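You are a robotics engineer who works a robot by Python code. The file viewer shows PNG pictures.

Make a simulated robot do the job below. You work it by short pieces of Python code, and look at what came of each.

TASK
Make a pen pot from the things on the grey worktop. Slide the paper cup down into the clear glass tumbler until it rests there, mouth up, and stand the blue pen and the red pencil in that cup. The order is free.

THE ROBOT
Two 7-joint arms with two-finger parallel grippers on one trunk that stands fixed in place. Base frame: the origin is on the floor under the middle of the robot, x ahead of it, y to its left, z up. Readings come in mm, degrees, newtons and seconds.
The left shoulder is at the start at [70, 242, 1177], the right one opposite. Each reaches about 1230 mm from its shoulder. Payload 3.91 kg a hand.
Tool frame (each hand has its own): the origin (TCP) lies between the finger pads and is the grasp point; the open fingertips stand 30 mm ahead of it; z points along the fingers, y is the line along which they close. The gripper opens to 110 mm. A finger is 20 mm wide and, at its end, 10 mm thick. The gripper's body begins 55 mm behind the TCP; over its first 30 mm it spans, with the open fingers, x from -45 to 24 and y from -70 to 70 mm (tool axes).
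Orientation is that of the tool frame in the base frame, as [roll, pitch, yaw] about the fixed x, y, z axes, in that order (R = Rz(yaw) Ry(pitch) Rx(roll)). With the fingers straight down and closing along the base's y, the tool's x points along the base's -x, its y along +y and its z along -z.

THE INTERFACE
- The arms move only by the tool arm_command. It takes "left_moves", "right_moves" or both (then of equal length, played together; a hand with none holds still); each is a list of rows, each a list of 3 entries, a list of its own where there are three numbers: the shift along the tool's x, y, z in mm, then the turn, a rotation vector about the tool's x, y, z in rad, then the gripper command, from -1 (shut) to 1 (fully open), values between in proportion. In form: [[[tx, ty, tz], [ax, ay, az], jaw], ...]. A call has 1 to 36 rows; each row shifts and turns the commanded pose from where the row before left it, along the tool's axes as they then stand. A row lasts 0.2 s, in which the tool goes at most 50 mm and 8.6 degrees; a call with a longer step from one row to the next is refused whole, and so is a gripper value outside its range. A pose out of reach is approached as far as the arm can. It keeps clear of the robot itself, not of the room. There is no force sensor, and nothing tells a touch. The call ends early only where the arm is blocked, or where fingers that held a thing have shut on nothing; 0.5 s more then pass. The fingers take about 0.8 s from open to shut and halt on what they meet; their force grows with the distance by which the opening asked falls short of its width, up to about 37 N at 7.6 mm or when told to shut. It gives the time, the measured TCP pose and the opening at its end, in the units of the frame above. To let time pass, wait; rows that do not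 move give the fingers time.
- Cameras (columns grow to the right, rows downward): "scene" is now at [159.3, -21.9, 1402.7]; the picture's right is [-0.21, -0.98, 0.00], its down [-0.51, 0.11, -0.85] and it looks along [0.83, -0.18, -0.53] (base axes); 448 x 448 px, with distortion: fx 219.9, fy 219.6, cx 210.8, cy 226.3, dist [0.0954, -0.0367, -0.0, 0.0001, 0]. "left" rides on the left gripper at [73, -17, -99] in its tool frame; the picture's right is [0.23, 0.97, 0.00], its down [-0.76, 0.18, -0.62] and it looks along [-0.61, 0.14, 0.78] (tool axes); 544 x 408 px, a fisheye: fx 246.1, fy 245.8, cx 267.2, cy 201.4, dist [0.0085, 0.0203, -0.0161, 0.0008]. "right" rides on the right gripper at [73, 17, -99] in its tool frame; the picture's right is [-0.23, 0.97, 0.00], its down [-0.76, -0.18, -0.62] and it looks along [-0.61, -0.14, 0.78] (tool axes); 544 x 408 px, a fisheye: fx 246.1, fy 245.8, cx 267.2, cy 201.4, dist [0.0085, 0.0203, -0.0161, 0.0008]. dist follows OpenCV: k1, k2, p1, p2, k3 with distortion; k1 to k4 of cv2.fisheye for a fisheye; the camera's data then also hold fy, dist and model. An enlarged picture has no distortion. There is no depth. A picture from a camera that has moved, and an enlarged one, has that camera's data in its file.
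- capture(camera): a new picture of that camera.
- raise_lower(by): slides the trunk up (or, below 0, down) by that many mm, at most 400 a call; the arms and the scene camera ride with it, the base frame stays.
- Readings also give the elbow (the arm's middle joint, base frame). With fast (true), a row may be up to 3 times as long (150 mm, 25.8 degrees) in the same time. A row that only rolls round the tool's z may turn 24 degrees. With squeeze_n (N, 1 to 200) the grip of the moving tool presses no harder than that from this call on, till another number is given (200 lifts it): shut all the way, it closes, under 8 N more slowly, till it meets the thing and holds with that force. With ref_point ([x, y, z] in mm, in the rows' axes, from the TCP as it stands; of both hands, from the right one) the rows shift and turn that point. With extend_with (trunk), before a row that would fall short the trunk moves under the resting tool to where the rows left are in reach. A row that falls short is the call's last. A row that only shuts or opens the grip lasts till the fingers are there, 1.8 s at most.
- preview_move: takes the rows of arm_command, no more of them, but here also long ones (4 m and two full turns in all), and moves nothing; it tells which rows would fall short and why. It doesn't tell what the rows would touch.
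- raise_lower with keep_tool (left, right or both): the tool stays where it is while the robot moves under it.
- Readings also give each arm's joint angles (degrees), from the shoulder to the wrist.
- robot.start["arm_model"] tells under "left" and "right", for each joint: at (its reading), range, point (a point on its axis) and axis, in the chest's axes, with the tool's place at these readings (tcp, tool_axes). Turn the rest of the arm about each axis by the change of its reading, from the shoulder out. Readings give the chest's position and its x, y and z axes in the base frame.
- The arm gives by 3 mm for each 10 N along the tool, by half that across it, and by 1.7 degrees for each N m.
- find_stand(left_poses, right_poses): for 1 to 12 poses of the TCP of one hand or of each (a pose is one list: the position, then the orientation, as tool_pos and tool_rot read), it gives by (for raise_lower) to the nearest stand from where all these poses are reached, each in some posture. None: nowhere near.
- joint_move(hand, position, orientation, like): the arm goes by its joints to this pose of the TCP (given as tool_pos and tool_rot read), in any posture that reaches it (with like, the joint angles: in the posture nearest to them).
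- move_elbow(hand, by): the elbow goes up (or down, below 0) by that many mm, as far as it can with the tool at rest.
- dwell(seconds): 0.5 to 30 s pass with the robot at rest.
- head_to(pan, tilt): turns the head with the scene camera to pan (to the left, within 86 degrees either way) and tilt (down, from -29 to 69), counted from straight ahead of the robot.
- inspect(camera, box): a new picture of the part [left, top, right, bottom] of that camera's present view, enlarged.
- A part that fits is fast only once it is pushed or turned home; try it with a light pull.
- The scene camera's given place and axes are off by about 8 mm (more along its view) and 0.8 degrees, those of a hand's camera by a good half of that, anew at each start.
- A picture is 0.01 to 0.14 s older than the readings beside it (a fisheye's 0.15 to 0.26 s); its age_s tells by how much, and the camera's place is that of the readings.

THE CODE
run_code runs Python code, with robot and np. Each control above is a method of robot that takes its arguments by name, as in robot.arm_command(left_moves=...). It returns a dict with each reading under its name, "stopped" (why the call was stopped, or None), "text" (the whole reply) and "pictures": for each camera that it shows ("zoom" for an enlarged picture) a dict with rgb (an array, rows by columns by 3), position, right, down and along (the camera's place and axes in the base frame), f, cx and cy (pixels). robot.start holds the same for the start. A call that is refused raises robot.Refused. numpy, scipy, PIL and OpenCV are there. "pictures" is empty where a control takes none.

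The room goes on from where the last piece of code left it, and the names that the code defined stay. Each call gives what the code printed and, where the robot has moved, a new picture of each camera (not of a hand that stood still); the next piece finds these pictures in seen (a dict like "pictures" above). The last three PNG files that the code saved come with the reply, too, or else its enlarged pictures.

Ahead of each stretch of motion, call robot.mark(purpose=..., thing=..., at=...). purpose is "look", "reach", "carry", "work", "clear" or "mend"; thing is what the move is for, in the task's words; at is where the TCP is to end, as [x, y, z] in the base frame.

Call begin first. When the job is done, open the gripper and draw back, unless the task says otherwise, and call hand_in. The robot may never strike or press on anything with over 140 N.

Request:
begin()

```text
The code runs in /workdir/runs/start0.
t: 0.0
left_tool_pos: [760.3, 205.7, 1273.9]
left_tool_rot: [179.9, 0.0, 180.0]
left_width: 110.1
left_joint angles: [98.2, 41.7, -68.5, 97.9, -79.8, 115.3, -120.3]
left_elbow: [490.0, 577.1, 1255.0]
right_tool_pos: [550.8, -329.5, 1305.0]
right_tool_rot: [-179.9, -0.1, 180.0]
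right_width: 110.2
right_joint angles: [108.3, 64.3, -70.5, 121.2, 117.2, -115.3, 64.5]
right_elbow: [317.0, -714.8, 1271.6]
trunk travel left (down, up): [-622.0, 318.0]
chest position: [9.9, -1.4, 1176.2]
chest axes: [[1.0, 0.0, -0.0089], [0.0, 1.0, 0.0011], [0.0089, -0.0011, 1.0]]
head pan, tilt: [-11.9, 31.2]
at 0 s; pictures: scene, right, left
```

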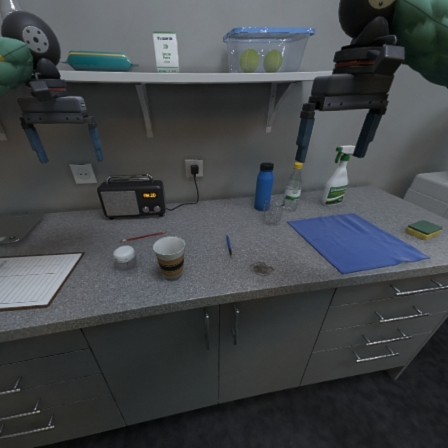

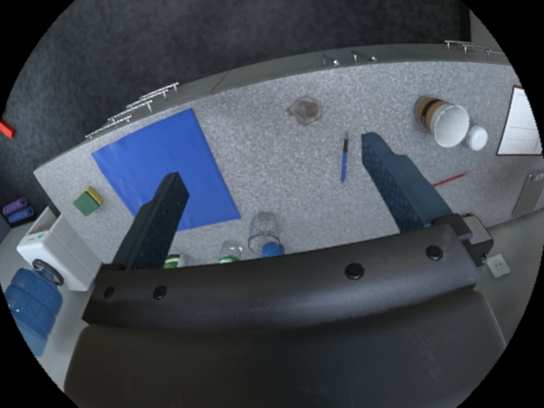

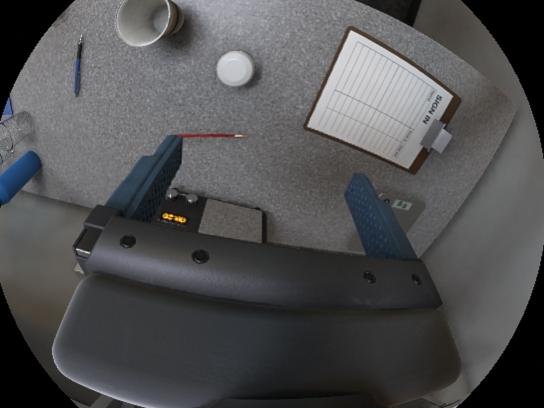

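```python
import numpy as np, json
from PIL import Image
S=robot.start
print(S.keys())
for c,p in S['pictures'].items():
    print(c,{k:(v if k!='rgb' else v.shape) for k,v in p.items()})
print(S['arm_model'])
z1=robot.inspect(camera='scene',box=[100,210,200,310])
z2=robot.inspect(camera='scene',box=[235,160,315,240])
z3=robot.inspect(camera='scene',box=[200,210,290,300])
for z in (z1,z2,z3):
    p=z['pictures']['zoom']
    print({k:(v if k!='rgb' else v.shape) for k,v in p.items()})
print(z1['text'])
```

```text
dict_keys(['stopped', 'text', 't', 'left_tool_pos', 'left_tool_rot', 'left_width', 'left_joint angles', 'left_elbow', 'right_tool_pos', 'right_tool_rot', 'right_width', 'right_joint angles', 'right_elbow', 'trunk travel left (down, up)', 'chest position', 'chest axes', 'head pan, tilt', 'pictures', 'arm_model'])
scene {'position': array([ 159.3,  -21.9, 1402.7]), 'right': array([-2.059e-01, -9.786e-01,  7.000e-04]), 'down': array([-0.514 ,  0.1075, -0.851 ]), 'along': array([ 0.8327, -0.1756, -0.5251]), 'f': 219.9, 'cx': 210.8, 'cy': 226.3, 'fy': 219.6, 'dist': array([ 0.0954, -0.0367, -0.    ,  0.0001,  0.    ]), 'model': 'radial', 'age_s': 0.111, 'rgb': (448, 448, 3)}
right {'position': array([ 477.8, -313. , 1403.8]), 'right': array([2.278e-01, 9.737e-01, 9.000e-04]), 'down': array([ 0.7619, -0.1789,  0.6224]), 'along': array([ 0.6063, -0.1411, -0.7827]), 'f': 246.1, 'cx': 267.2, 'cy': 201.4, 'fy': 245.8, 'dist': array([ 0.0085,  0.0203, -0.0161,  0.0008]), 'model': 'fisheye', 'age_s': 0.186, 'rgb': (408, 544, 3)}
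left {'position': array([ 687.1,  188. , 1372.7]), 'right': array([-0.2281,  0.9736,  0.0011]), 'down': array([0.7626, 0.178 , 0.6219]), 'along': array([ 0.6053,  0.1427, -0.7831]), 'f': 246.1, 'cx': 267.2, 'cy': 201.4, 'fy': 245.8, 'dist': array([ 0.0085,  0.0203, -0.0161,  0.0008]), 'model': 'fisheye', 'age_s': 0.207, 'rgb': (408, 544, 3)}
{'left': {'at': [98.18, 41.66, -68.54, 97.92, -79.77, 115.32, -120.29], 'range': [[-66.0, 170.0], [-23.0, 147.0], [-147.0, 147.0], [2.0, 144.0], [-164.0, 164.0], [-115.0, 115.0], [-172.0, 172.0]], 'point': [[59.6, 157.2, 1.1], [59.6, 243.8, 1.0], [179.4, 351.7, 19.2], [479.6, 577.6, 78.5], [581.4, 473.9, 154.6], [733.9, 209.2, 302.6], [734.8, 209.1, 247.6]], 'axis': [[0.0, -1.0, 0.0011], [-0.151, 0.0011, 0.9885], [-0.7386, -0.6648, -0.1121], [0.3809, -0.2743, -0.883], [-0.4492, 0.7798, -0.436], [0.863, 0.5051, 0.0142], [-0.017, 0.0009, 0.9999]], 'slides': [False, False, False, False, False, False, False], 'tcp': [737.1, 209.0, 112.7], 'tool_axes': [[-0.9999, -0.0009, -0.017], [-0.0008, 1.0, -0.0009], [0.017, -0.0009, -0.9999]]}, 'right': {'at': [108.33, 64.3, -70.45, 121.24, 117.22, -115.26, 64.51], 'range': [[-66.0, 170.0], [-23.0, 147.0], [-147.0, 147.0], [2.0, 144.0], [-164.0, 164.0], [-115.0, 115.0], [-172.0, 172.0]], 'point': [[59.6, -154.5, 1.5], [59.6, -241.2, 1.5], [126.1, -387.3, 24.4], [307.3, -713.2, 99.7], [394.7, -603.4, 184.5], [524.4, -326.0, 331.1], [525.3, -326.1, 276.1]], 'axis': [[0.0, -1.0, 0.0011], [0.3229, -0.0011, -0.9464], [0.4104, -0.9009, 0.141], [-0.5897, -0.1442, 0.7947], [0.382, 0.8171, 0.4317], [0.9025, -0.4304, 0.0161], [0.0169, -0.0018, -0.9999]], 'slides': [False, False, False, False, False, False, False], 'tcp': [527.6, -326.4, 141.1], 'tool_axes': [[-0.9999, 0.0, -0.0169], [0.0, 1.0, -0.0018], [0.0169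, -0.0018, -0.9999]]}}
{'position': array([ 159.3,  -21.9, 1402.7]), 'right': array([-2.059e-01, -9.786e-01,  7.000e-04]), 'down': array([-0.514 ,  0.1075, -0.851 ]), 'along': array([ 0.8327, -0.1756, -0.5251]), 'f': 994.0, 'cx': 493.3, 'cy': 73.7, 'age_s': 0.111, 'rgb': (448, 448, 3)}
{'position': array([ 159.3,  -21.9, 1402.7]), 'right': array([-2.059e-01, -9.786e-01,  7.000e-04]), 'down': array([-0.514 ,  0.1075, -0.851 ]), 'along': array([ 0.8327, -0.1756, -0.5251]), 'f': 1239.2, 'cx': -131.5, 'cy': 370.5, 'age_s': 0.111, 'rgb': (448, 448, 3)}
{'position': array([ 159.3,  -21.9, 1402.7]), 'right': array([-2.059e-01, -9.786e-01,  7.000e-04]), 'down': array([-0.514 ,  0.1075, -0.851 ]), 'along': array([ 0.8327, -0.1756, -0.5251]), 'f': 1102.2, 'cx': 54.8, 'cy': 81.8, 'age_s': 0.111, 'rgb': (448, 448, 3)}
4.52 times; it has an f, cx and cy of its own
at 0 s; pictures: 002_zoom.png, 003_zoom.png, 004_zoom.png
```

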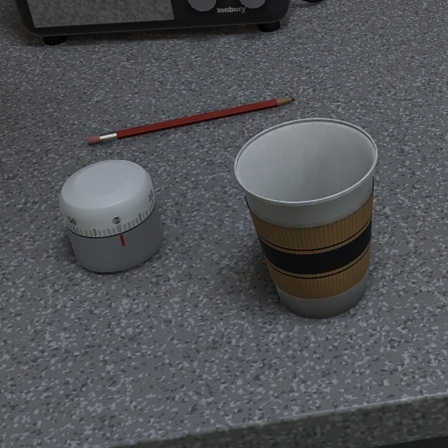

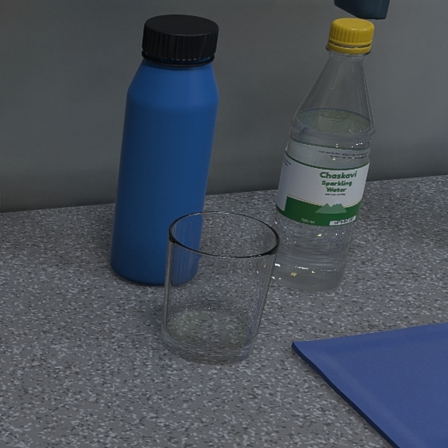

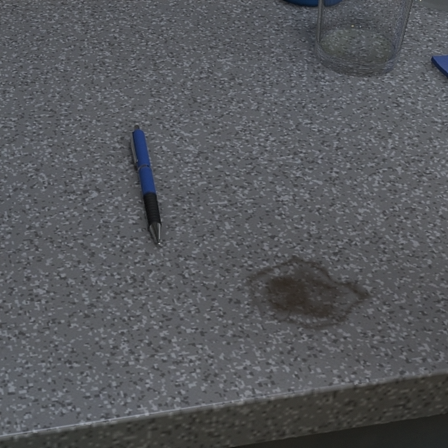

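```python
Z={'s_cup':z1['pictures']['zoom'],'s_gl':z2['pictures']['zoom'],'s_pen':z3['pictures']['zoom']}
def zoom(name,cam,box):
    r=robot.inspect(camera=cam,box=box)
    p=r['pictures']['zoom']; Z[name]=p
    print(name,{k:(np.round(v,4) if k not in('rgb','model') else (v.shape if k=='rgb' else v)) for k,v in p.items()})
    return p
zoom('r_cup','right',[400,80,500,200])
zoom('r_gl','right',[220,195,310,275])
zoom('r_pen','right',[280,85,390,195])
```

```text
r_cup {'position': array([ 477.8, -313. , 1403.8]), 'right': array([2.278e-01, 9.737e-01, 9.000e-04]), 'down': array([ 0.7619, -0.1789,  0.6224]), 'along': array([ 0.6063, -0.1411, -0.7827]), 'f': np.float64(567.1), 'cx': np.float64(-338.1), 'cy': np.float64(503.8), 'age_s': np.float64(0.186), 'rgb': (544, 544, 3)}
r_gl {'position': array([ 477.8, -313. , 1403.8]), 'right': array([2.278e-01, 9.737e-01, 9.000e-04]), 'down': array([ 0.7619, -0.1789,  0.6224]), 'along': array([ 0.6063, -0.1411, -0.7827]), 'f': np.float64(1427.7), 'cx': np.float64(285.2), 'cy': np.float64(67.8), 'age_s': np.float64(0.186), 'rgb': (544, 544, 3)}
r_pen {'position': array([ 477.8, -313. , 1403.8]), 'right': array([2.278e-01, 9.737e-01, 9.000e-04]), 'down': array([ 0.7619, -0.1789,  0.6224]), 'along': array([ 0.6063, -0.1411, -0.7827]), 'f': np.float64(1010.8), 'cx': np.float64(-52.8), 'cy': np.float64(568.3), 'age_s': np.float64(0.186), 'rgb': (544, 544, 3)}
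at 0 s; pictures: 005_zoom.png, 006_zoom.png, 007_zoom.png
```

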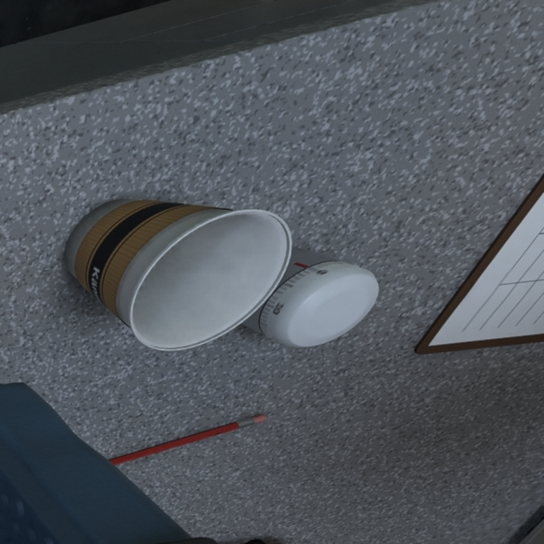

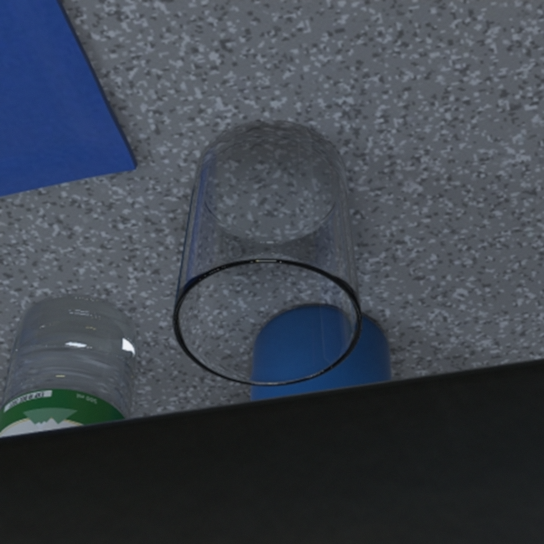

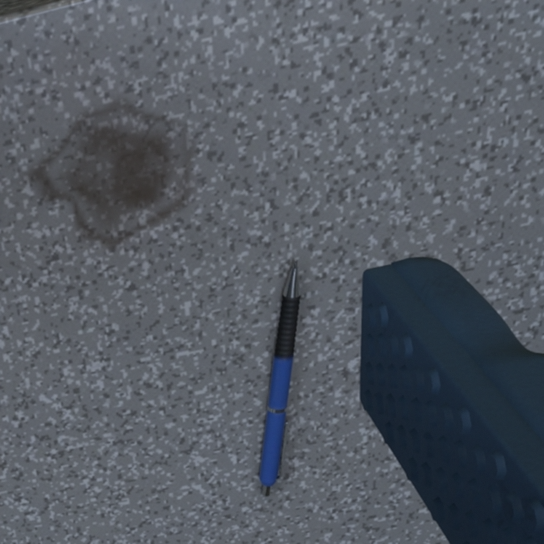

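```python
zoom('l_cup','left',[105,0,205,75])
zoom('l_pencil','left',[160,90,270,170])
zoom('l_pen','left',[0,20,130,180])
```

```text
l_cup {'position': array([ 687.1,  188. , 1372.7]), 'right': array([-0.2281,  0.9736,  0.0011]), 'down': array([0.7626, 0.178 , 0.6219]), 'along': array([ 0.6053,  0.1427, -0.7831]), 'f': np.float64(699.1), 'cx': np.float64(741.8), 'cy': np.float64(934.3), 'age_s': np.float64(0.207), 'rgb': (544, 544, 3)}
l_pencil {'position': array([ 687.1,  188. , 1372.7]), 'right': array([-0.2281,  0.9736,  0.0011]), 'down': array([0.7626, 0.178 , 0.6219]), 'along': array([ 0.6053,  0.1427, -0.7831]), 'f': np.float64(1062.1), 'cx': np.float64(531.1), 'cy': np.float64(616.5), 'age_s': np.float64(0.207), 'rgb': (544, 544, 3)}
l_pen {'position': array([ 687.1,  188. , 1372.7]), 'right': array([-0.2281,  0.9736,  0.0011]), 'down': array([0.7626, 0.178 , 0.6219]), 'along': array([ 0.6053,  0.1427, -0.7831]), 'f': np.float64(265.7), 'cx': np.float64(569.7), 'cy': np.float64(569.7), 'age_s': np.float64(0.207), 'rgb': (544, 544, 3)}
at 0 s; pictures: 008_zoom.png, 009_zoom.png, 010_zoom.png
```

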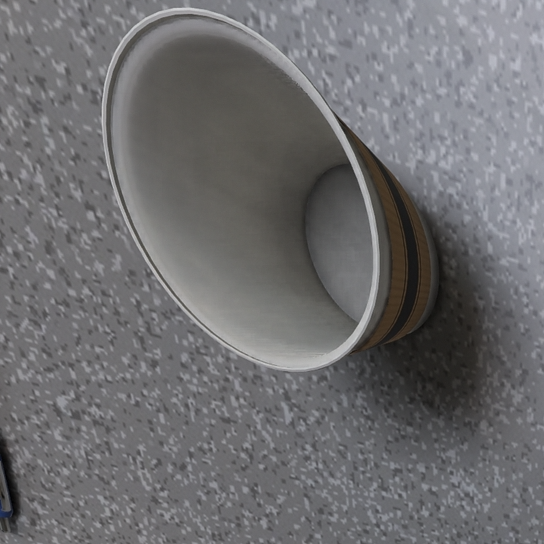

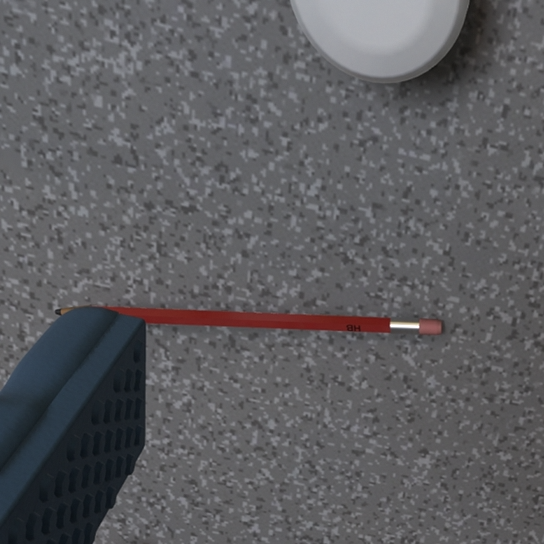

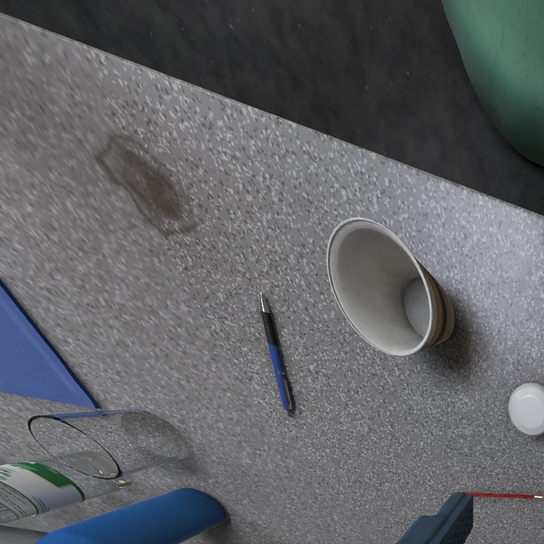

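```python
import cv2
from scipy.optimize import least_squares
from scipy.spatial.transform import Rotation as Rot
def ray(p,u,v):
    fy=p.get('fy',p['f'])
    if p.get('model') in('fisheye','radial'):
        K=np.array([[p['f'],0,p['cx']],[0,fy,p['cy']],[0,0,1.]])
        pt=np.array([[[u,v]]],float)
        xy=(cv2.fisheye.undistortPoints(pt,K,np.array(p['dist'],float)) if p['model']=='fisheye' else cv2.undistortPoints(pt,K,np.array(p['dist'],float)))[0,0]
    else: xy=[(u-p['cx'])/p['f'],(v-p['cy'])/fy]
    d=p['along']+xy[0]*p['right']+xy[1]*p['down']
    return np.array(p['position'],float),d/np.linalg.norm(d)
def proj(p,X):
    X=np.atleast_2d(X)-p['position']
    c=np.stack([X@p['right'],X@p['down'],X@p['along']],1)
    fy=p.get('fy',p['f'])
    K=np.array([[p['f'],0,p['cx']],[0,fy,p['cy']],[0,0,1.]])
    if p.get('model')=='fisheye':
        return cv2.fisheye.projectPoints(c[:,None,:].astype(float),np.zeros(3),np.zeros(3),K,np.array(p['dist'],float))[0][:,0]
    if p.get('model')=='radial':
        return cv2.projectPoints(c.astype(float),np.zeros(3),np.zeros(3),K,np.array(p['dist'],float))[0][:,0]
    return np.stack([p['cx']+p['f']*c[:,0]/c[:,2],p['cy']+fy*c[:,1]/c[:,2]],1)
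def tri(obs):
    A=np.zeros((3,3));b=np.zeros(3);rs=[]
    for n,u,v in obs:
        o,d=ray(Z[n] if isinstance(n,str) else n,u,v);M=np.eye(3)-np.outer(d,d);A+=M;b+=M@o;rs.append((o,M))
    X=np.linalg.solve(A,b)
    return np.round(X,1),[round(float(np.linalg.norm(M@(X-o))),1) for o,M in rs]
def onz(n,u,v,z):
    o,d=ray(Z[n] if isinstance(n,str) else n,u,v);return np.round(o+d*(z-o[2])/d[2],1)
print('pen tip',tri([('s_pen',159.5,246),('r_pen',294.5,259),('l_pen',262,292.5)]))
print('pen tip',tri([('r_pen',294.5,259),('l_pen',262,292.5)]))
print('pen end',tri([('s_pen',136.8,125),('r_pen',266.5,495),('l_pen',290,416)]))
print('pen end',tri([('r_pen',266.5,495),('l_pen',290,416)]))
print('pen blackblue',tri([('s_pen',149.5,193),('r_pen',284,357),('l_pen',273,344)]))
print('pencil eraser',tri([('s_cup',87,140.5),('r_cup',267,417.5),('l_pencil',442,327)]))
print('pencil eraser',tri([('r_cup',267,417.5),('l_pencil',442,327)]))
print('pencil tip',tri([('s_cup',293.5,98.5),('l_pencil',55,312)]))
print('cloth corner',tri([('s_gl',292.5,343),('r_gl',135,168),('l_pen',97,408)]))
```

```text
pen tip (array([ 707.2, -195.9,  914.7]), [14.1, 8.0, 8.5])
pen tip (array([ 708.9, -187.8,  910.9]), [2.3, 2.3])
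pen end (array([ 846.2, -216. ,  917.4]), [16.7, 8.7, 9.8])
pen end (array([ 848.4, -206.8,  913.3]), [1.1, 1.1])
pen blackblue (array([ 758.3, -202.8,  918.4]), [15.2, 7.6, 9.4])
pencil eraser (array([879.3, 183.2, 927.9]), [15.8, 6.6, 10.9])
pencil eraser (array([882. , 194.4, 923.1]), [1.7, 1.7])
pencil tip (array([930.8,   9.1, 905.6]), [11.5, 11.5])
cloth corner (array([ 901.4, -494.9,  912.9]), [18.1, 11.2, 8.0])
at 0 s; pictures: none, as the robot has not moved
```

```python
def tiles(cam,boxes):
    out=[]
    for b in boxes:
        out.append(robot.inspect(camera=cam,box=list(map(int,b)))['pictures']['zoom'])
    return out
Ts=tiles('scene',[[x,y,x+90,y+90] for x in (20,90,160,230,300) for y in (190,245)])
Tr=tiles('right',[[x,y,x+110,y+110] for x in (180,270,360,420) for y in (60,150)])
Tl=tiles('left',[[x,y,x+120,y+120] for x in (10,100,190,280) for y in (0,100)])
def ortho(T,z,x0=600,x1=1150,y0=-700,y1=400,res=1.0):
    xs=np.arange(x1,x0,-res);ys=np.arange(y1,y0,-res)
    X,Y=np.meshgrid(xs,ys,indexing='ij');P=np.stack([X,Y,np.full_like(X,z)],-1).reshape(-1,3)
    acc=np.zeros(X.shape+(3,),np.float32);best=np.zeros(X.shape)
    for p in T:
        uv=proj(p,P).reshape(X.shape+(2,)).astype(np.float32);h,w=p['rgb'].shape[:2]
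        dep=((P-p['position'])@p['along']).reshape(X.shape)
        m=np.minimum(np.minimum(uv[...,0],w-1-uv[...,0]),np.minimum(uv[...,1],h-1-uv[...,1]));m[dep<=0]=-1
        im=cv2.remap(p['rgb'],uv[...,0],uv[...,1],cv2.INTER_LINEAR)
        k=m>best;acc[k]=im[k];best[k]=m[k]
    return acc.astype(np.uint8)
Os,Or,Ol=[ortho(T,908) for T in (Ts,Tr,Tl)]
Image.fromarray(Os).save('os.png');Image.fromarray(Or).save('or.png');Image.fromarray(Ol).save('ol.png')
```

```text
at 0 s; pictures: os.png, or.png, ol.png
```

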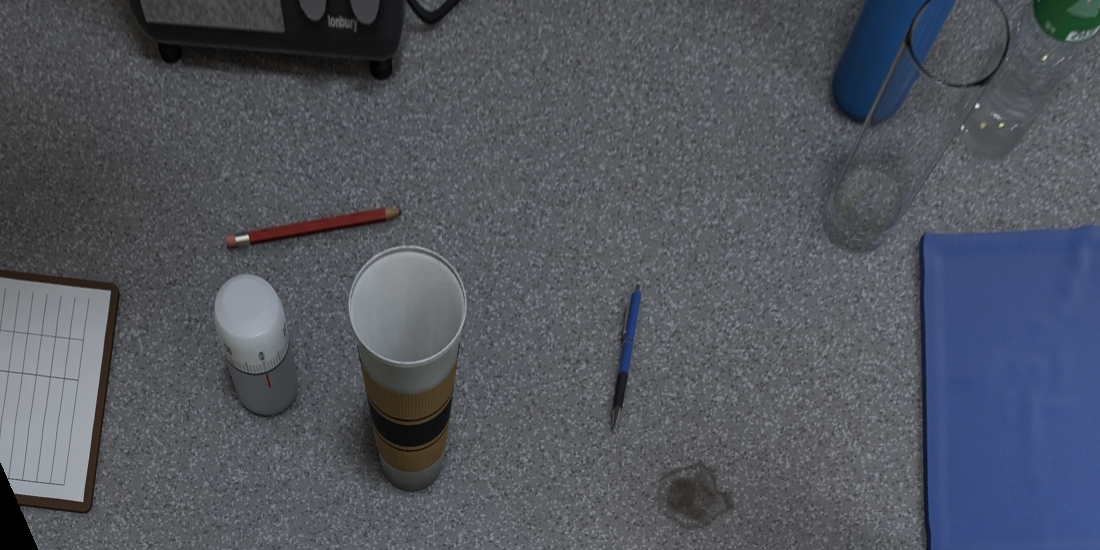

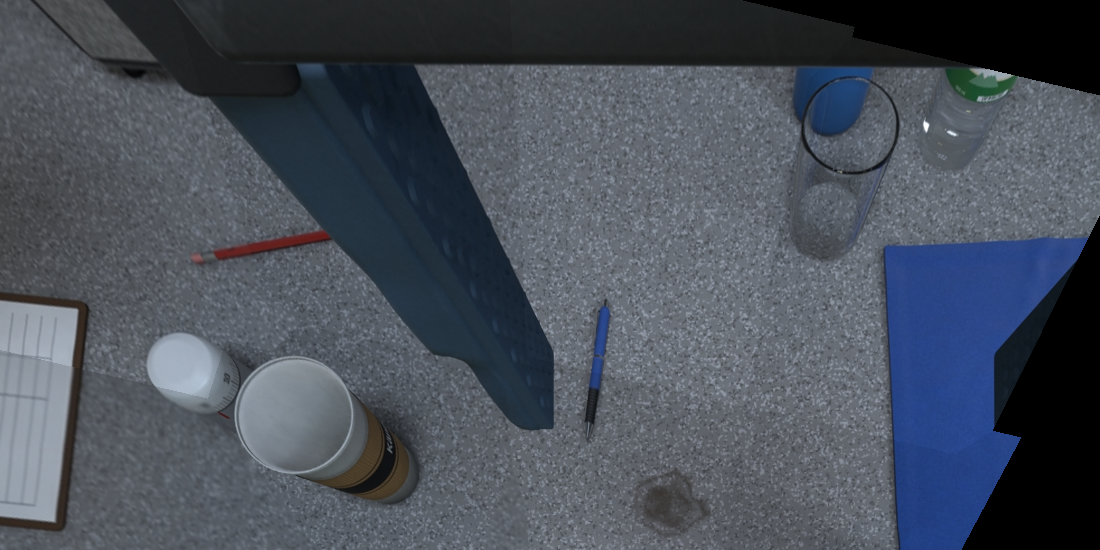

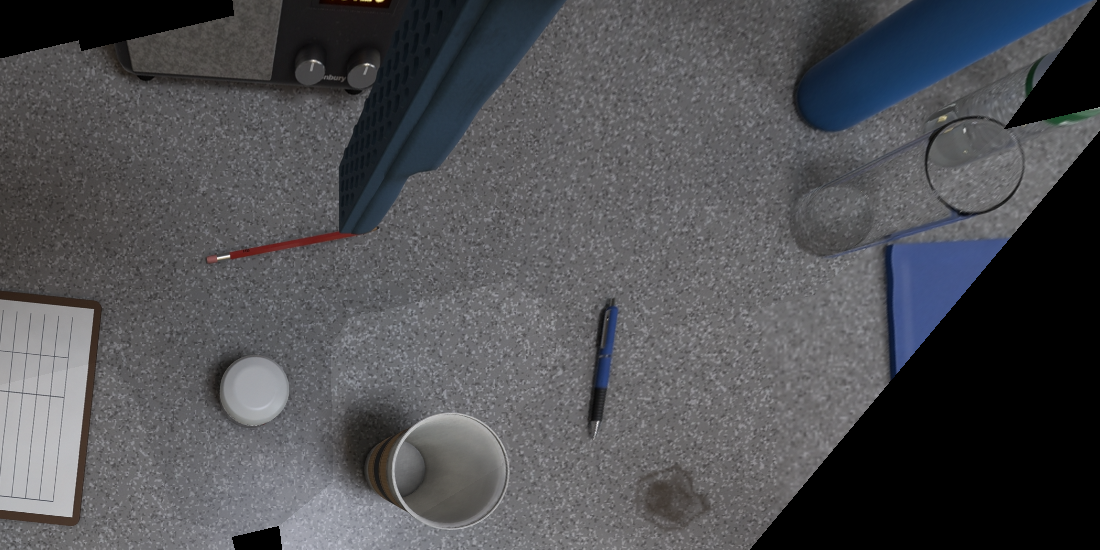

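```python
def hp(im):
    g=cv2.cvtColor(im,cv2.COLOR_RGB2GRAY).astype(np.float32)
    return cv2.GaussianBlur(g,(0,0),0.9)-cv2.GaussianBlur(g,(0,0),4)
def match(TA,TB,z,box=(600,1150,-700,400),res=1.0,w=22,s=48,step=35,th=0.42):
    x0,x1,y0,y1=box
    IA=ortho(TA,z,*box,res);IB=ortho(TB,z,*box,res)
    A=hp(IA);B=hp(IB);out=[]
    for i in range(w,A.shape[0]-w,step):
        for j in range(w,A.shape[1]-w,step):
            raw=IA[i-w:i+w+1,j-w:j+w+1].astype(float)
            g=cv2.GaussianBlur(raw.mean(2),(0,0),3)
            if raw.sum(2).min()==0 or g.min()<0.65*g.max() or (raw.max(2)-raw.min(2)).max()>40: continue
            t=A[i-w:i+w+1,j-w:j+w+1]
            if t.std()<1.5: continue
            i0=max(0,i-w-s);j0=max(0,j-w-s)
            r=cv2.matchTemplate(B[i0:i+w+s+1,j0:j+w+s+1],t,cv2.TM_CCOEFF_NORMED)
            a,b=np.unravel_index(r.argmax(),r.shape)
            if r[a,b]<th or a in(0,r.shape[0]-1) or b in(0,r.shape[1]-1): continue
            da=.5*(r[a-1,b]-r[a+1,b])/(r[a-1,b]-2*r[a,b]+r[a+1,b]);db=.5*(r[a,b-1]-r[a,b+1])/(r[a,b-1]-2*r[a,b]+r[a,b+1])
            out.append(([x1-i*res,y1-j*res,z],[x1-(i0+a+da+w)*res,y1-(j0+b+db+w)*res,z],r[a,b]))
    return out
def camdir(p,P):
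    d=np.array(P)-p['position'];c=np.stack([d@p['right'],d@p['down'],d@p['along']],-1);return c/np.linalg.norm(c,axis=-1,keepdims=True)
M=[]
def addM(ca,TA,cb,TB,z,**k):
    m=match(TA,TB,z,**k)
    if len(m)==0: print('none');return
    PA=np.array([x[0] for x in m]);PB=np.array([x[1] for x in m])
    H,inl=cv2.findHomography(PA[:,:2],PB[:,:2],cv2.RANSAC,1.5);inl=inl[:,0]>0
    print(ca,cb,len(m),inl.sum(),np.round((PB-PA)[inl].mean(0),1))
    M.append((ca,TA[0],camdir(TA[0],PA[inl]),cb,TB[0],camdir(TB[0],PB[inl])))
addM('scene',Ts,'right',Tr,908);addM('scene',Ts,'left',Tl,908);addM('left',Tl,'right',Tr,908)
CI={'scene':0,'right':1,'left':2}
def corr(p,c,x=None):
    x=CAL if x is None else x
    e=x[6*CI[c]:6*CI[c]+6]
    R=np.stack([p['right'],p['down'],p['along']],1)
    R2=R@Rot.from_rotvec(np.radians(e[3:])).as_matrix()
    q=dict(p);q['position']=p['position']+R@e[:3];q['right'],q['down'],q['along']=R2.T
    return q
SIG=np.array([5,5,8,.6,.6,.6]+[3,3,4,.35,.35,.35]*2)
def hit(q,c,z):
    d=c@np.stack([q['right'],q['down'],q['along']],0);return (q['position']+d*((z-q['position'][2])/d[:,2])[:,None])[:,:2]
def resid(x):
    r=[x[:18]/SIG]
    for ca,pa,da,cb,pb,db in M:
        r.append(((hit(corr(pa,ca,x),da,x[18])-hit(corr(pb,cb,x),db,x[18]))/1.0).ravel())
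    return np.concatenate(r)
sol=least_squares(resid,np.r_[np.zeros(18),908]);CAL=sol.x
sd=np.sqrt(np.diag(np.linalg.inv(sol.jac.T@sol.jac)))
print(np.round(CAL[:18].reshape(3,6),2),CAL[18]);print(np.round(sd,2));print(np.std(sol.fun[18:]))
```

```text
scene right 198 189 [-11.   29.8   0. ]
scene left 221 205 [-9.2 25.5  0. ]
left right 169 160 [-2.8  4.4  0. ]
[[ 0.32  6.03 -0.06 -0.05 -1.38 -0.26]
 [ 1.17 -0.56  3.19 -0.29 -0.38  0.03]
 [-1.13  2.21 -5.05 -0.01  0.03  0.25]] 909.0775452866956
[2.37 2.48 3.45 0.02 0.17 0.11 2.68 2.11 2.7  0.03 0.13 0.16 2.59 2.35
 2.85 0.04 0.13 0.16 4.26]
0.13387607532497214
at 0 s; pictures: none, as the robot has not moved
```

```python
CN={'s':'scene','r':'right','l':'left'}
def C(n): return corr(Z[n],CN[n[0]])
def T3(obs): return tri([(C(n),u,v) for n,u,v in obs])
def fitcircle(obs,x0,zfix=None):
    def f(x):
        z=x[2] if zfix is None else zfix;r=[]
        for n,pts in obs.items():
            for u,v in pts:
                o,d=ray(C(n),u,v);P=o+d*(z-o[2])/d[2];r.append(np.hypot(*(P[:2]-x[:2]))-x[3])
        return np.array(r)
    s=least_squares(f,x0);x=s.x
    if zfix is not None:x[2]=zfix
    return np.round(x,1),round(float(np.std(s.fun)),2)
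cuprim={'s_cup':[(234,168),(378,154),(318,118.5),(294,206.5),(258,134),(358,186)],
 'r_cup':[(130.5,316),(292,243),(257,209),(166,351)],
 'l_cup':[(101.5,115),(183,8),(380,262),(293,372)]}
glrim={'s_gl':[(168.5,231),(279.5,240),(217,211.5),(231,258.5)],
 'r_gl':[(173,320),(362.5,316),(264,258),(268,386)],
 'l_pen':[(27.5,424),(121.5,473),(111,479),(41,415.5)]}
print('cup rim',fitcircle(cuprim,[690,0,1020,45]));print('glass rim',fitcircle(glrim,[930,-430,1000,40]))
zt=CAL[18]
print('cup base',fitcircle({'s_cup':[(315,319),(285,308),(352,308)],'r_cup':[(63,258),(69,234),(95,207)],'l_cup':[(439,275),(430,315)]},[690,0,zt,30],zt))
print('gl base',fitcircle({'s_gl':[(213,365),(172,352),(245,358)],'r_gl':[(270,120),(225,133),(320,133)],'l_pen':[(191,449),(176,426)]},[930,-430,zt,35],zt))
print('pen tip',T3([('s_pen',159.5,246),('r_pen',294.5,259),('l_pen',262,292.5)]))
print('pen end',T3([('s_pen',136.8,125),('r_pen',266.5,495),('l_pen',290,416)]))
print('pencil eraser',T3([('s_cup',87,140.5),('r_cup',267,417.5),('l_pencil',442,327)]))
print('pencil tip',T3([('s_cup',293.5,98.5),('l_pencil',55,312)]))
Z['s0']=S['pictures']['scene'];Z['r0']=S['pictures']['right'];Z['l0']=S['pictures']['left']
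print('blue bottle base front',onz(C('s_gl'),152,286,zt),'left',onz(C('s_gl'),110,262,zt+5))
print('water bottle base front',onz(C('s_gl'),308,293,zt))
print('wall',onz(C('s_gl'),50,208,zt),onz(C('s_gl'),420,178,zt))
print('radio feet',onz(C('s_cup'),55,45,zt),onz(C('s_cup'),270,31,zt))
print('edge',onz(C('s_pen'),100,424,zt),onz(C('s_cup'),350,411,zt))
def onx(n,u,v,x):
    o,d=ray(C(n),u,v);return np.round(o+d*(x-o[0])/d[0],1)
print('blue top',onx('s_gl',181,24,1050),'water top',onx('s_gl',353,22,1012))
zoom('s_shelf','scene',[110,20,340,160])
zoom('s_gl2','scene',[255,190,293,230])
zoom('s_cup2','scene',[145,232,195,284])
```

```text
cup rim (array([ 679.1,    5.2, 1019.9,   45.5]), 0.77)
glass rim (array([ 925.2, -427.9, 1000.4,   40. ]), 0.49)
cup base (array([679.5,   5.1, 909.1,  30.3]), 0.11)
gl base (array([ 926.2, -426.7,  909.1,   35.8]), 1.44)
pen tip (array([ 708.5, -191.8,  912.1]), [0.7, 0.6, 0.2])
pen end (array([ 848.2, -211.3,  914.8]), [0.8, 0.3, 0.8])
pencil eraser (array([888.2, 193.3, 914.9]), [1.1, 1.0, 0.1])
pencil tip (array([921. ,  21.1, 913.2]), [0.3, 0.3])
blue bottle base front [1019.6 -420.8  909.1] left [1059.6 -397.9  914.1]
water bottle base front [ 982.3 -542.4  909.1]
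wall [1188.1 -385.3  909.1] [1183.4 -766.   909.1]
radio feet [1071.6  251.9  909.1] [1058.3   43.1  909.1]
edge [ 569.9 -120.6  909.1] [569.6  -6.6 909.1]
blue top [1050.  -431.4 1120.3] water top [1012.  -553.  1125.1]
s_shelf {'position': array([ 159.3,  -21.9, 1402.7]), 'right': array([-2.059e-01, -9.786e-01,  7.000e-04]), 'down': array([-0.514 ,  0.1075, -0.851 ]), 'along': array([ 0.8327, -0.1756, -0.5251]), 'f': np.float64(441.0), 'cx': np.float64(197.2), 'cy': np.float64(458.7), 'age_s': np.float64(0.111), 'rgb': (448, 448, 3)}
s_gl2 {'position': array([ 159.3,  -21.9, 1402.7]), 'right': array([-2.059e-01, -9.786e-01,  7.000e-04]), 'down': array([-0.514 ,  0.1075, -0.851 ]), 'along': array([ 0.8327, -0.1756, -0.5251]), 'f': np.float64(2475.9), 'cx': np.float64(-480.7), 'cy': np.float64(406.5), 'age_s': np.float64(0.111), 'rgb': (448, 448, 3)}
s_cup2 {'position': array([ 159.3,  -21.9, 1402.7]), 'right': array([-2.059e-01, -9.786e-01,  7.000e-04]), 'down': array([-0.514 ,  0.1075, -0.851 ]), 'along': array([ 0.8327, -0.1756, -0.5251]), 'f': np.float64(1904.8), 'cx': np.float64(574.6), 'cy': np.float64(-48.9), 'age_s': np.float64(0.111), 'rgb': (448, 448, 3)}
at 0 s; pictures: 037_zoom.png, 038_zoom.png, 039_zoom.png
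```

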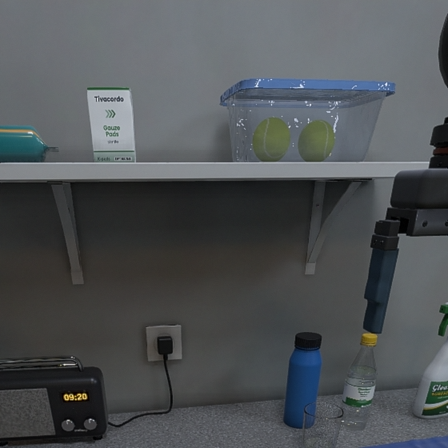

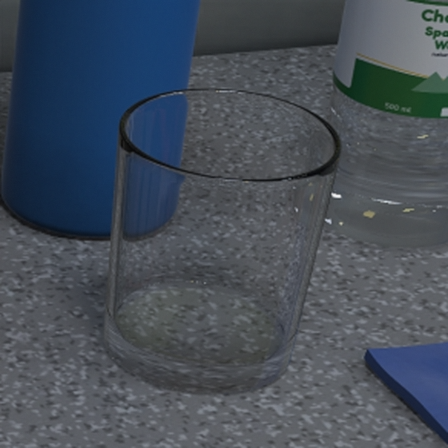

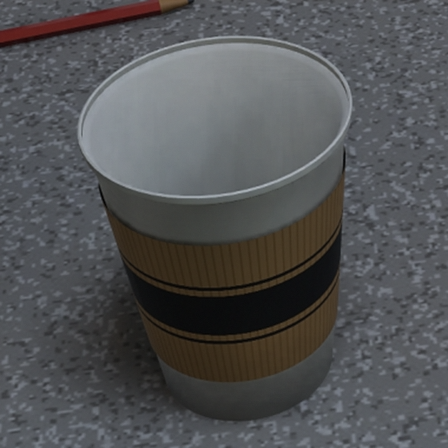

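```python
def ony(n,u,v,y):
    o,d=ray(C(n),u,v);return np.round(o+d*(y-o[1])/d[1],1)
b=onx('s_shelf',310,273,1184);print(b,onx('s_shelf',320,182,1184))
print('bracket tip',ony('s_shelf',368,180,b[1]))
for x in (960,1000,1040):print(onx('s_shelf',300,163,x),onx('s_shelf',300,178,x))
def Rof(rpy): return Rot.from_euler('xyz',rpy,degrees=True)
R0=Rot.from_matrix(np.diag([-1.,1,-1]))
def ori(yaw,tilt):  # fingers lean by tilt toward heading yaw
    return Rot.from_euler('z',yaw,degrees=True)*Rot.from_euler('y',-tilt,degrees=True)*R0
print(ori(0,30).as_matrix().round(2))
ST=dict(S)
def pose(h): return np.array(ST[h+'_tool_pos'],float),Rof(ST[h+'_tool_rot'])
def jaw(w): return float(np.clip(w/55.-1,-1,1))
from scipy.interpolate import PchipInterpolator
from scipy.spatial.transform import Slerp
def plan(h,wps,w0,step=42.,rstep=7.5,ease=True,start=None,n=None):
    """wps: (pos,Rot,width). smooth path through them -> list of (pos,Rot,width)"""
    p,R=pose(h) if start is None else start
    P=np.array([p]+[w[0] for w in wps],float);Rs=Rot.concatenate([R]+[w[1] for w in wps]);W=[w0]+[w[2] for w in wps]
    c=np.r_[0,np.cumsum([max(np.linalg.norm(P[i+1]-P[i])/step,np.degrees((Rs[i].inv()*Rs[i+1]).magnitude())/rstep,1e-3) for i in range(len(wps))])]
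    f=PchipInterpolator(c,P);sl=Slerp(c,Rs)
    t=np.linspace(0,c[-1],600);PP=f(t);RR=sl(t)
    dc=np.maximum(np.linalg.norm(np.diff(PP,axis=0),axis=1)/step,np.degrees((RR[:-1].inv()*RR[1:]).magnitude())/rstep)+1e-9
    cc=np.r_[0,np.cumsum(dc)]
    if n is None:n=int(np.ceil(cc[-1]+(1.3 if ease else 0)))
    wt=np.ones(n)
    if ease and n>=3: wt[0]=.55;wt[-1]=.4;wt[-2]=.78
    u=np.interp(np.cumsum(wt)/wt.sum()*cc[-1],cc,t)
    return [(f(x),sl(min(x,c[-1])),float(np.interp(x,c,W))) for x in u]
def rows(h,path,start=None):
    p,R=pose(h) if start is None else start;out=[]
    for q,Q,w in path:
        out.append([R.inv().apply(np.array(q)-p).tolist(),(R.inv()*Q).as_rotvec().tolist(),jaw(w)]);p,R=np.array(q),Q
    return out
def go(**k):
    r=robot.arm_command(**k);ST.update({a:b for a,b in r.items() if a!='pictures'});print(r['text']);return r
for yaw in (0,10):
  for tl in (20,30):
    Rc=ori(yaw,tl)
    pr=robot.preview_move(right_moves=rows('right',[([650,5,1110],Rc,110),([679,5,1015],Rc,110),([679,5,1130],Rc,110),([925,-428,1130],ori(-10,tl),110),([925,-428,1050],ori(-10,tl),110)]))
    print(yaw,tl,pr['text'])
zoom('r_fa','right',[100,160,220,280]);zoom('r_fb','right',[345,120,465,240])
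```

```text
[1184.  -477.5 1224.4] [1184.  -475.8 1402.8]
bracket tip [ 988.8 -477.5 1404.2]
[ 960.  -339.  1427.7] [ 960.  -341.5 1407.4]
[1000.  -354.8 1429.2] [1000.  -357.4 1407.9]
[1040.  -370.6 1430.7] [1040.  -373.3 1408.4]
[[-0.87  0.    0.5 ]
 [ 0.    1.    0.  ]
 [-0.5   0.   -0.87]]
0 20 every row is in reach
0 30 every row is in reach
10 20 every row is in reach
10 30 every row is in reach
r_fa {'position': array([ 477.8, -313. , 1403.8]), 'right': array([2.278e-01, 9.737e-01, 9.000e-04]), 'down': array([ 0.7619, -0.1789,  0.6224]), 'along': array([ 0.6063, -0.1411, -0.7827]), 'f': np.float64(851.1), 'cx': np.float64(709.5), 'cy': np.float64(190.1), 'age_s': np.float64(0.186), 'rgb': (544, 544, 3)}
r_fb {'position': array([ 477.8, -313. , 1403.8]), 'right': array([2.278e-01, 9.737e-01, 9.000e-04]), 'down': array([ 0.7619, -0.1789,  0.6224]), 'along': array([ 0.6063, -0.1411, -0.7827]), 'f': np.float64(729.3), 'cx': np.float64(-239.0), 'cy': np.float64(359.5), 'age_s': np.float64(0.186), 'rgb': (544, 544, 3)}
at 0 s; pictures: scene, 044_zoom.png, 045_zoom.png
```

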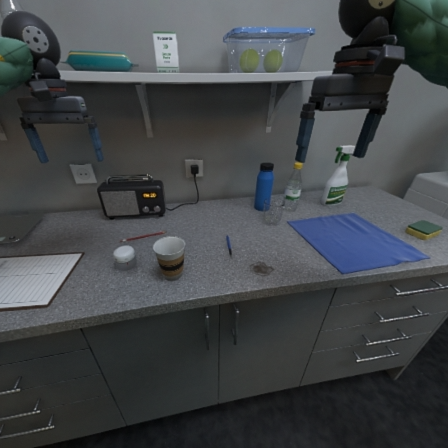

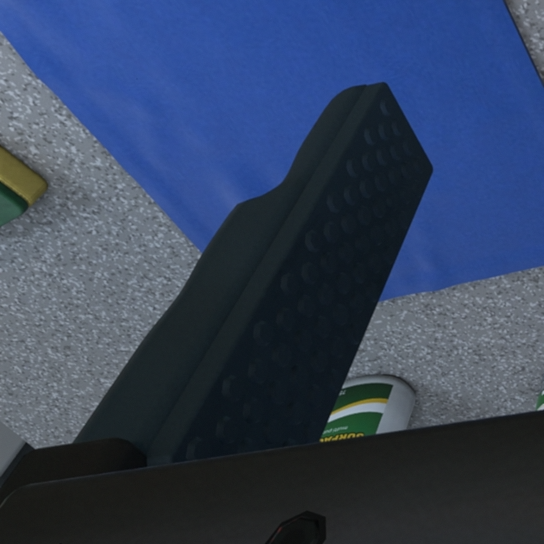

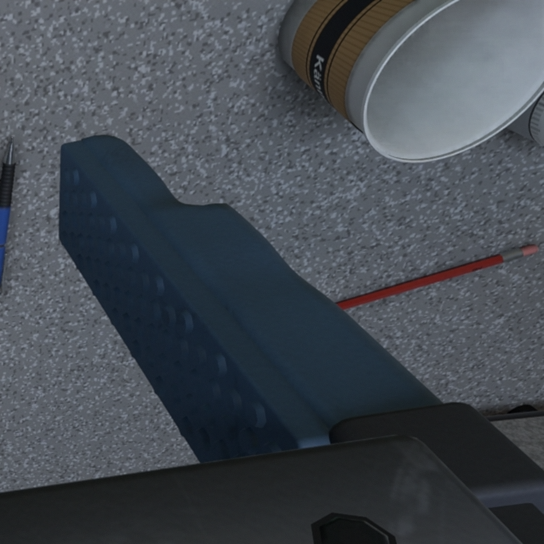

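```python
def tool_hit(n,h,u,v,axis,val,cal=True):
    p,R=pose(h);o,d=ray(C(n) if cal else Z[n],u,v);o=R.inv().apply(o-p);d=R.inv().apply(d)
    return np.round(o+d*(val-o[axis])/d[axis],1)
for cal in (False,True):
    print([tool_hit('r_fa','right',386,82,2,30,cal),tool_hit('r_fa','right',433,169,2,30,cal),tool_hit('r_fb','right',61,146,2,30,cal),tool_hit('r_fb','right',59,238,2,30,cal)])
zoom('l_fa','left',[90,120,210,240]);zoom('l_fb','left',[320,160,440,280]);zoom('s_rh','scene',[280,40,410,170])
```

```text
[array([  9.8, -56.4,  30. ]), array([ -9.8, -56.5,  30. ]), array([ 9.2, 58.2, 30. ]), array([-10.3,  58.2,  30. ])]
[array([  9. , -55.3,  30. ]), array([-10.4, -55.6,  30. ]), array([ 8.2, 57.1, 30. ]), array([-11.,  57.,  30.])]
l_fa {'position': array([ 687.1,  188. , 1372.7]), 'right': array([-0.2281,  0.9736,  0.0011]), 'down': array([0.7626, 0.178 , 0.6219]), 'along': array([ 0.6053,  0.1427, -0.7831]), 'f': np.float64(810.8), 'cx': np.float64(736.3), 'cy': np.float64(363.6), 'age_s': np.float64(0.207), 'rgb': (544, 544, 3)}
l_fb {'position': array([ 687.1,  188. , 1372.7]), 'right': array([-0.2281,  0.9736,  0.0011]), 'down': array([0.7626, 0.178 , 0.6219]), 'along': array([ 0.6053,  0.1427, -0.7831]), 'f': np.float64(830.1), 'cx': np.float64(-181.2), 'cy': np.float64(191.0), 'age_s': np.float64(0.207), 'rgb': (544, 544, 3)}
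s_rh {'position': array([ 159.3,  -21.9, 1402.7]), 'right': array([-2.059e-01, -9.786e-01,  7.000e-04]), 'down': array([-0.514 ,  0.1075, -0.851 ]), 'along': array([ 0.8327, -0.1756, -0.5251]), 'f': np.float64(794.3), 'cx': np.float64(-236.7), 'cy': np.float64(641.2), 'age_s': np.float64(0.111), 'rgb': (448, 448, 3)}
at 0 s; pictures: 047_zoom.png, 048_zoom.png, 049_zoom.png
```

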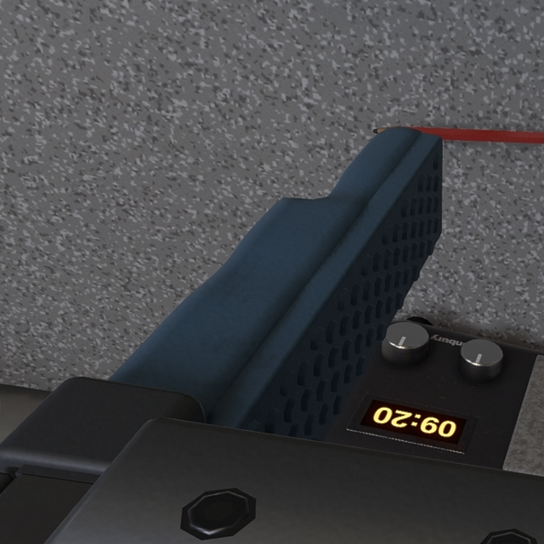

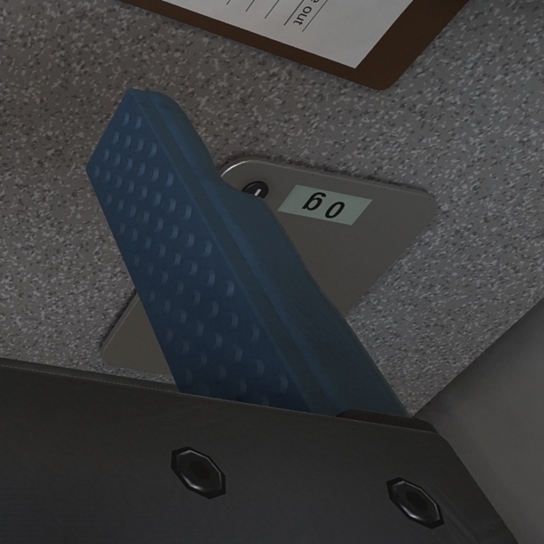

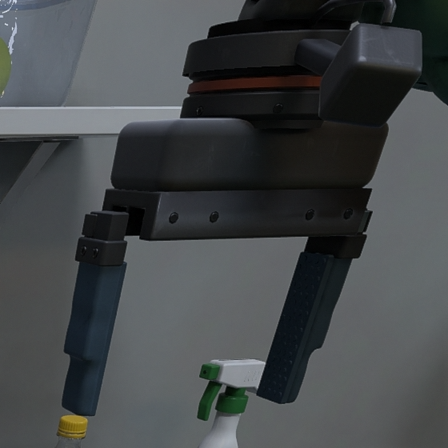

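```python
def tw(h,v):
    p,R=pose(h);return p+R.apply(v)
KP=[]
def addK(n,h,uv,v,sg=0.4): KP.append((CN[n[0]],Z[n],uv,tw(h,v),sg))
addK('r_fa','right',(386,82),[10,-55.1,30]);addK('r_fa','right',(433,169),[-10,-55.1,30]);addK('r_fb','right',(61,145),[10,55.1,30]);addK('r_fb','right',(59,238),[-10,55.1,30])
addK('l_fa','left',(442,137),[10,-55.05,30]);addK('l_fa','left',(442,232),[-10,-55.05,30]);addK('l_fb','left',(129,88.5),[10,55.05,30]);addK('l_fb','left',(85.5,169),[-10,55.05,30])
addK('s_rh','right',(95.5,416),[10,55.1,30],1.0);addK('s_rh','right',(281,403.5),[10,-55.1,30],1.0);addK('s_rh','right',(256.5,395),[-10,-55.1,30],1.0)
def kres(x):
    r=[]
    for c,p,uv,X,sg in KP:
        o,d=ray(corr(p,c,x),*uv);e=(X-o)-d*((X-o)@d);r.append(e/sg)
    return np.array(r)
def resid2(x): return np.r_[resid(x),kres(x).ravel()]
sol=least_squares(resid2,CAL);CAL=sol.x
sd=np.sqrt(np.diag(np.linalg.inv(sol.jac.T@sol.jac)))
print(np.round(CAL[:18].reshape(3,6),2),CAL[18]);print(np.round(sd,2));print(np.std(resid(CAL)[18:]));print(np.round(kres(CAL),1))
print('cup rim',fitcircle(cuprim,[690,0,1020,45]));print('glass rim',fitcircle(glrim,[930,-430,1000,40]))
```

```text
[[ 2.22  7.48  0.81 -0.06 -1.5  -0.33]
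 [ 0.05 -1.44  5.07 -0.3  -0.28 -0.07]
 [-1.47  0.45 -4.16  0.    0.11  0.15]] 907.1639446417892
[0.64 0.38 0.4  0.02 0.05 0.02 0.24 0.22 0.43 0.03 0.04 0.03 0.23 0.23
 0.45 0.04 0.04 0.03 0.52]
0.13677363253143085
[[-0.9  0.  -0.5]
 [ 1.1  0.9  0.2]
 [-1.5 -0.5 -0.9]
 [ 0.4 -0.8  0. ]
 [-0.9  0.6 -0.6]
 [ 1.4  0.6  0.8]
 [-1.  -0.3 -0.7]
 [ 0.7 -0.7  0. ]
 [-0.  -0.7  1.3]
 [ 0.6  0.3  1. ]
 [ 0.9  0.6  1.3]]
cup rim (array([ 678.8,    4.6, 1018. ,   45.5]), 0.75)
glass rim (array([ 925.8, -427.9,  998.5,   40.1]), 0.48)
at 0 s; pictures: none, as the robot has not moved
```

```python
Rc=ori(0,25);cupc=np.array([678.8,4.6,1018.]);zc=Rc.apply([0,0,1])
g=cupc-5*zc
robot.mark(purpose='reach',thing='paper cup',at=g.tolist())
path=plan('right',[(g-125*zc+[0,-45,0],ori(0,22),110),(g-60*zc,Rc,110)],110)
rw=rows('right',path);print(len(rw),robot.preview_move(right_moves=rw)['text'])
r=go(right_moves=rw)
```

```text
12 every row is in reach
t: 3.6
left_tool_pos: [759.8, 208.5, 1274.3]
left_tool_rot: [-180.0, -0.1, 180.0]
left_width: 110.1
left_joint angles: [98.3, 41.6, -68.5, 98.1, -79.7, 115.5, -120.1]
left_elbow: [490.0, 577.1, 1255.0]
right_tool_pos: [649.6, 5.4, 1078.5]
right_tool_rot: [-180.0, 25.1, 179.8]
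right_width: 110.2
right_joint angles: [100.6, 31.7, -91.2, 124.4, 74.3, -89.7, 93.1]
right_elbow: [542.8, -494.0, 1265.0]
right joints allow a turn about the tool's z of: [80.0, -260.0]
trunk travel left (down, up): [-622.0, 318.0]
chest position: [11.7, 0.6, 1176.4]
chest axes: [[0.9999, 0.0001, -0.0101], [-0.0001, 1.0, -0.001], [0.0101, 0.001, 0.9999]]
head pan, tilt: [-11.9, 31.2]
at 4 s; pictures: scene, right
```

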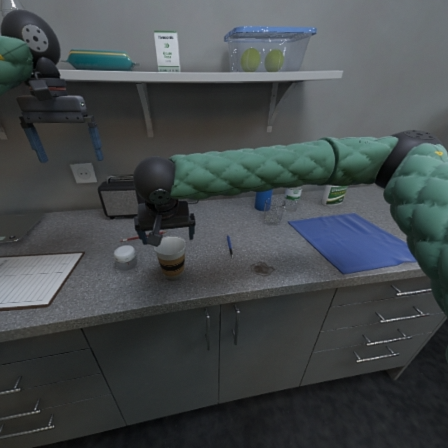

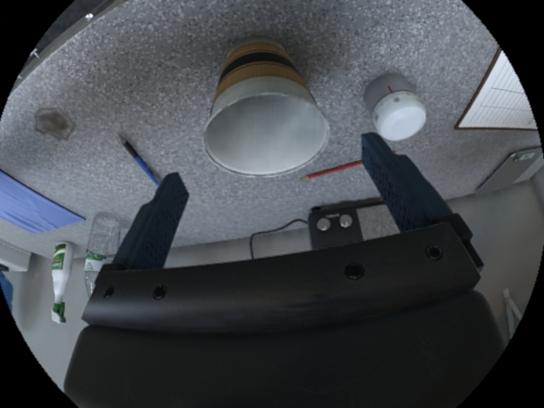

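```python
Tr2=tiles('right',[[x,y,x+120,y+120] for x in (30,120,210,300,390) for y in (0,100)])
addM('right',Tr2,'left',Tl,907,s=25);addM('right',Tr2,'right',Tr,907,s=25);addM('right',Tr2,'scene',Ts,907)
def solve():
    global CAL
    sol=least_squares(resid2,CAL);CAL=sol.x
    print(np.round(CAL[:18].reshape(3,6),2),CAL[18],np.std(resid(CAL)[18:]),np.abs(kres(CAL)).max())
solve()
print('cup rim',fitcircle(cuprim,[690,0,1020,45]));print('glass rim',fitcircle(glrim,[930,-430,1000,40]))
zoom('r_cup3','right',[180,25,350,195])
def circ(c,r,n=72):
    a=np.linspace(0,2*np.pi,n,endpoint=False);return np.array(c)+r*np.stack([np.cos(a),np.sin(a),0*a],1)
def overlay(n,sets,fn,sc=1.6):
    im=cv2.resize(Z[n]['rgb'],None,fx=sc,fy=sc,interpolation=cv2.INTER_CUBIC).copy()
    for P in sets:
        for u,v in proj(C(n),np.array(P,float)): cv2.circle(im,(int(round((u+.5)*sc-.5)),int(round((v+.5)*sc-.5))),1,(255,255,0),-1)
    Image.fromarray(im).save(fn)
cc=fitcircle(cuprim,[690,0,1020,45])[0]
overlay('r_cup3',[circ(cc[:3],cc[3]),circ([cc[0],cc[1],CAL[18]],30.3)],'o1.png')
```

```text
right left 119 115 [ 4.2 -0.8  0. ]
right right 110 104 [1.5 4.2 0. ]
right scene 148 134 [ 13.8 -24.6   0. ]
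[[ 2.91  7.6   3.08 -0.05 -1.57 -0.36]
 [ 0.34 -2.16  7.24 -0.41 -0.23 -0.07]
 [-2.1   0.31 -2.93 -0.02  0.15  0.11]] 906.5724357682013 0.22952480418257726 2.6690434119169737
cup rim (array([ 679.9,    4.3, 1017.2,   45.4]), 0.71)
glass rim (array([ 926.9, -427.3,  997.8,   40. ]), 0.47)
r_cup3 {'position': array([ 542.1,   22.9, 1136.4]), 'right': array([0.2095, 0.9731, 0.096 ]), 'down': array([ 0.4271, -0.1794,  0.8863]), 'along': array([ 0.8797, -0.1447, -0.4531]), 'f': np.float64(615.5), 'cx': np.float64(279.5), 'cy': np.float64(559.9), 'age_s': np.float64(0.178), 'rgb': (544, 544, 3)}
at 4 s; pictures: o1.png
```

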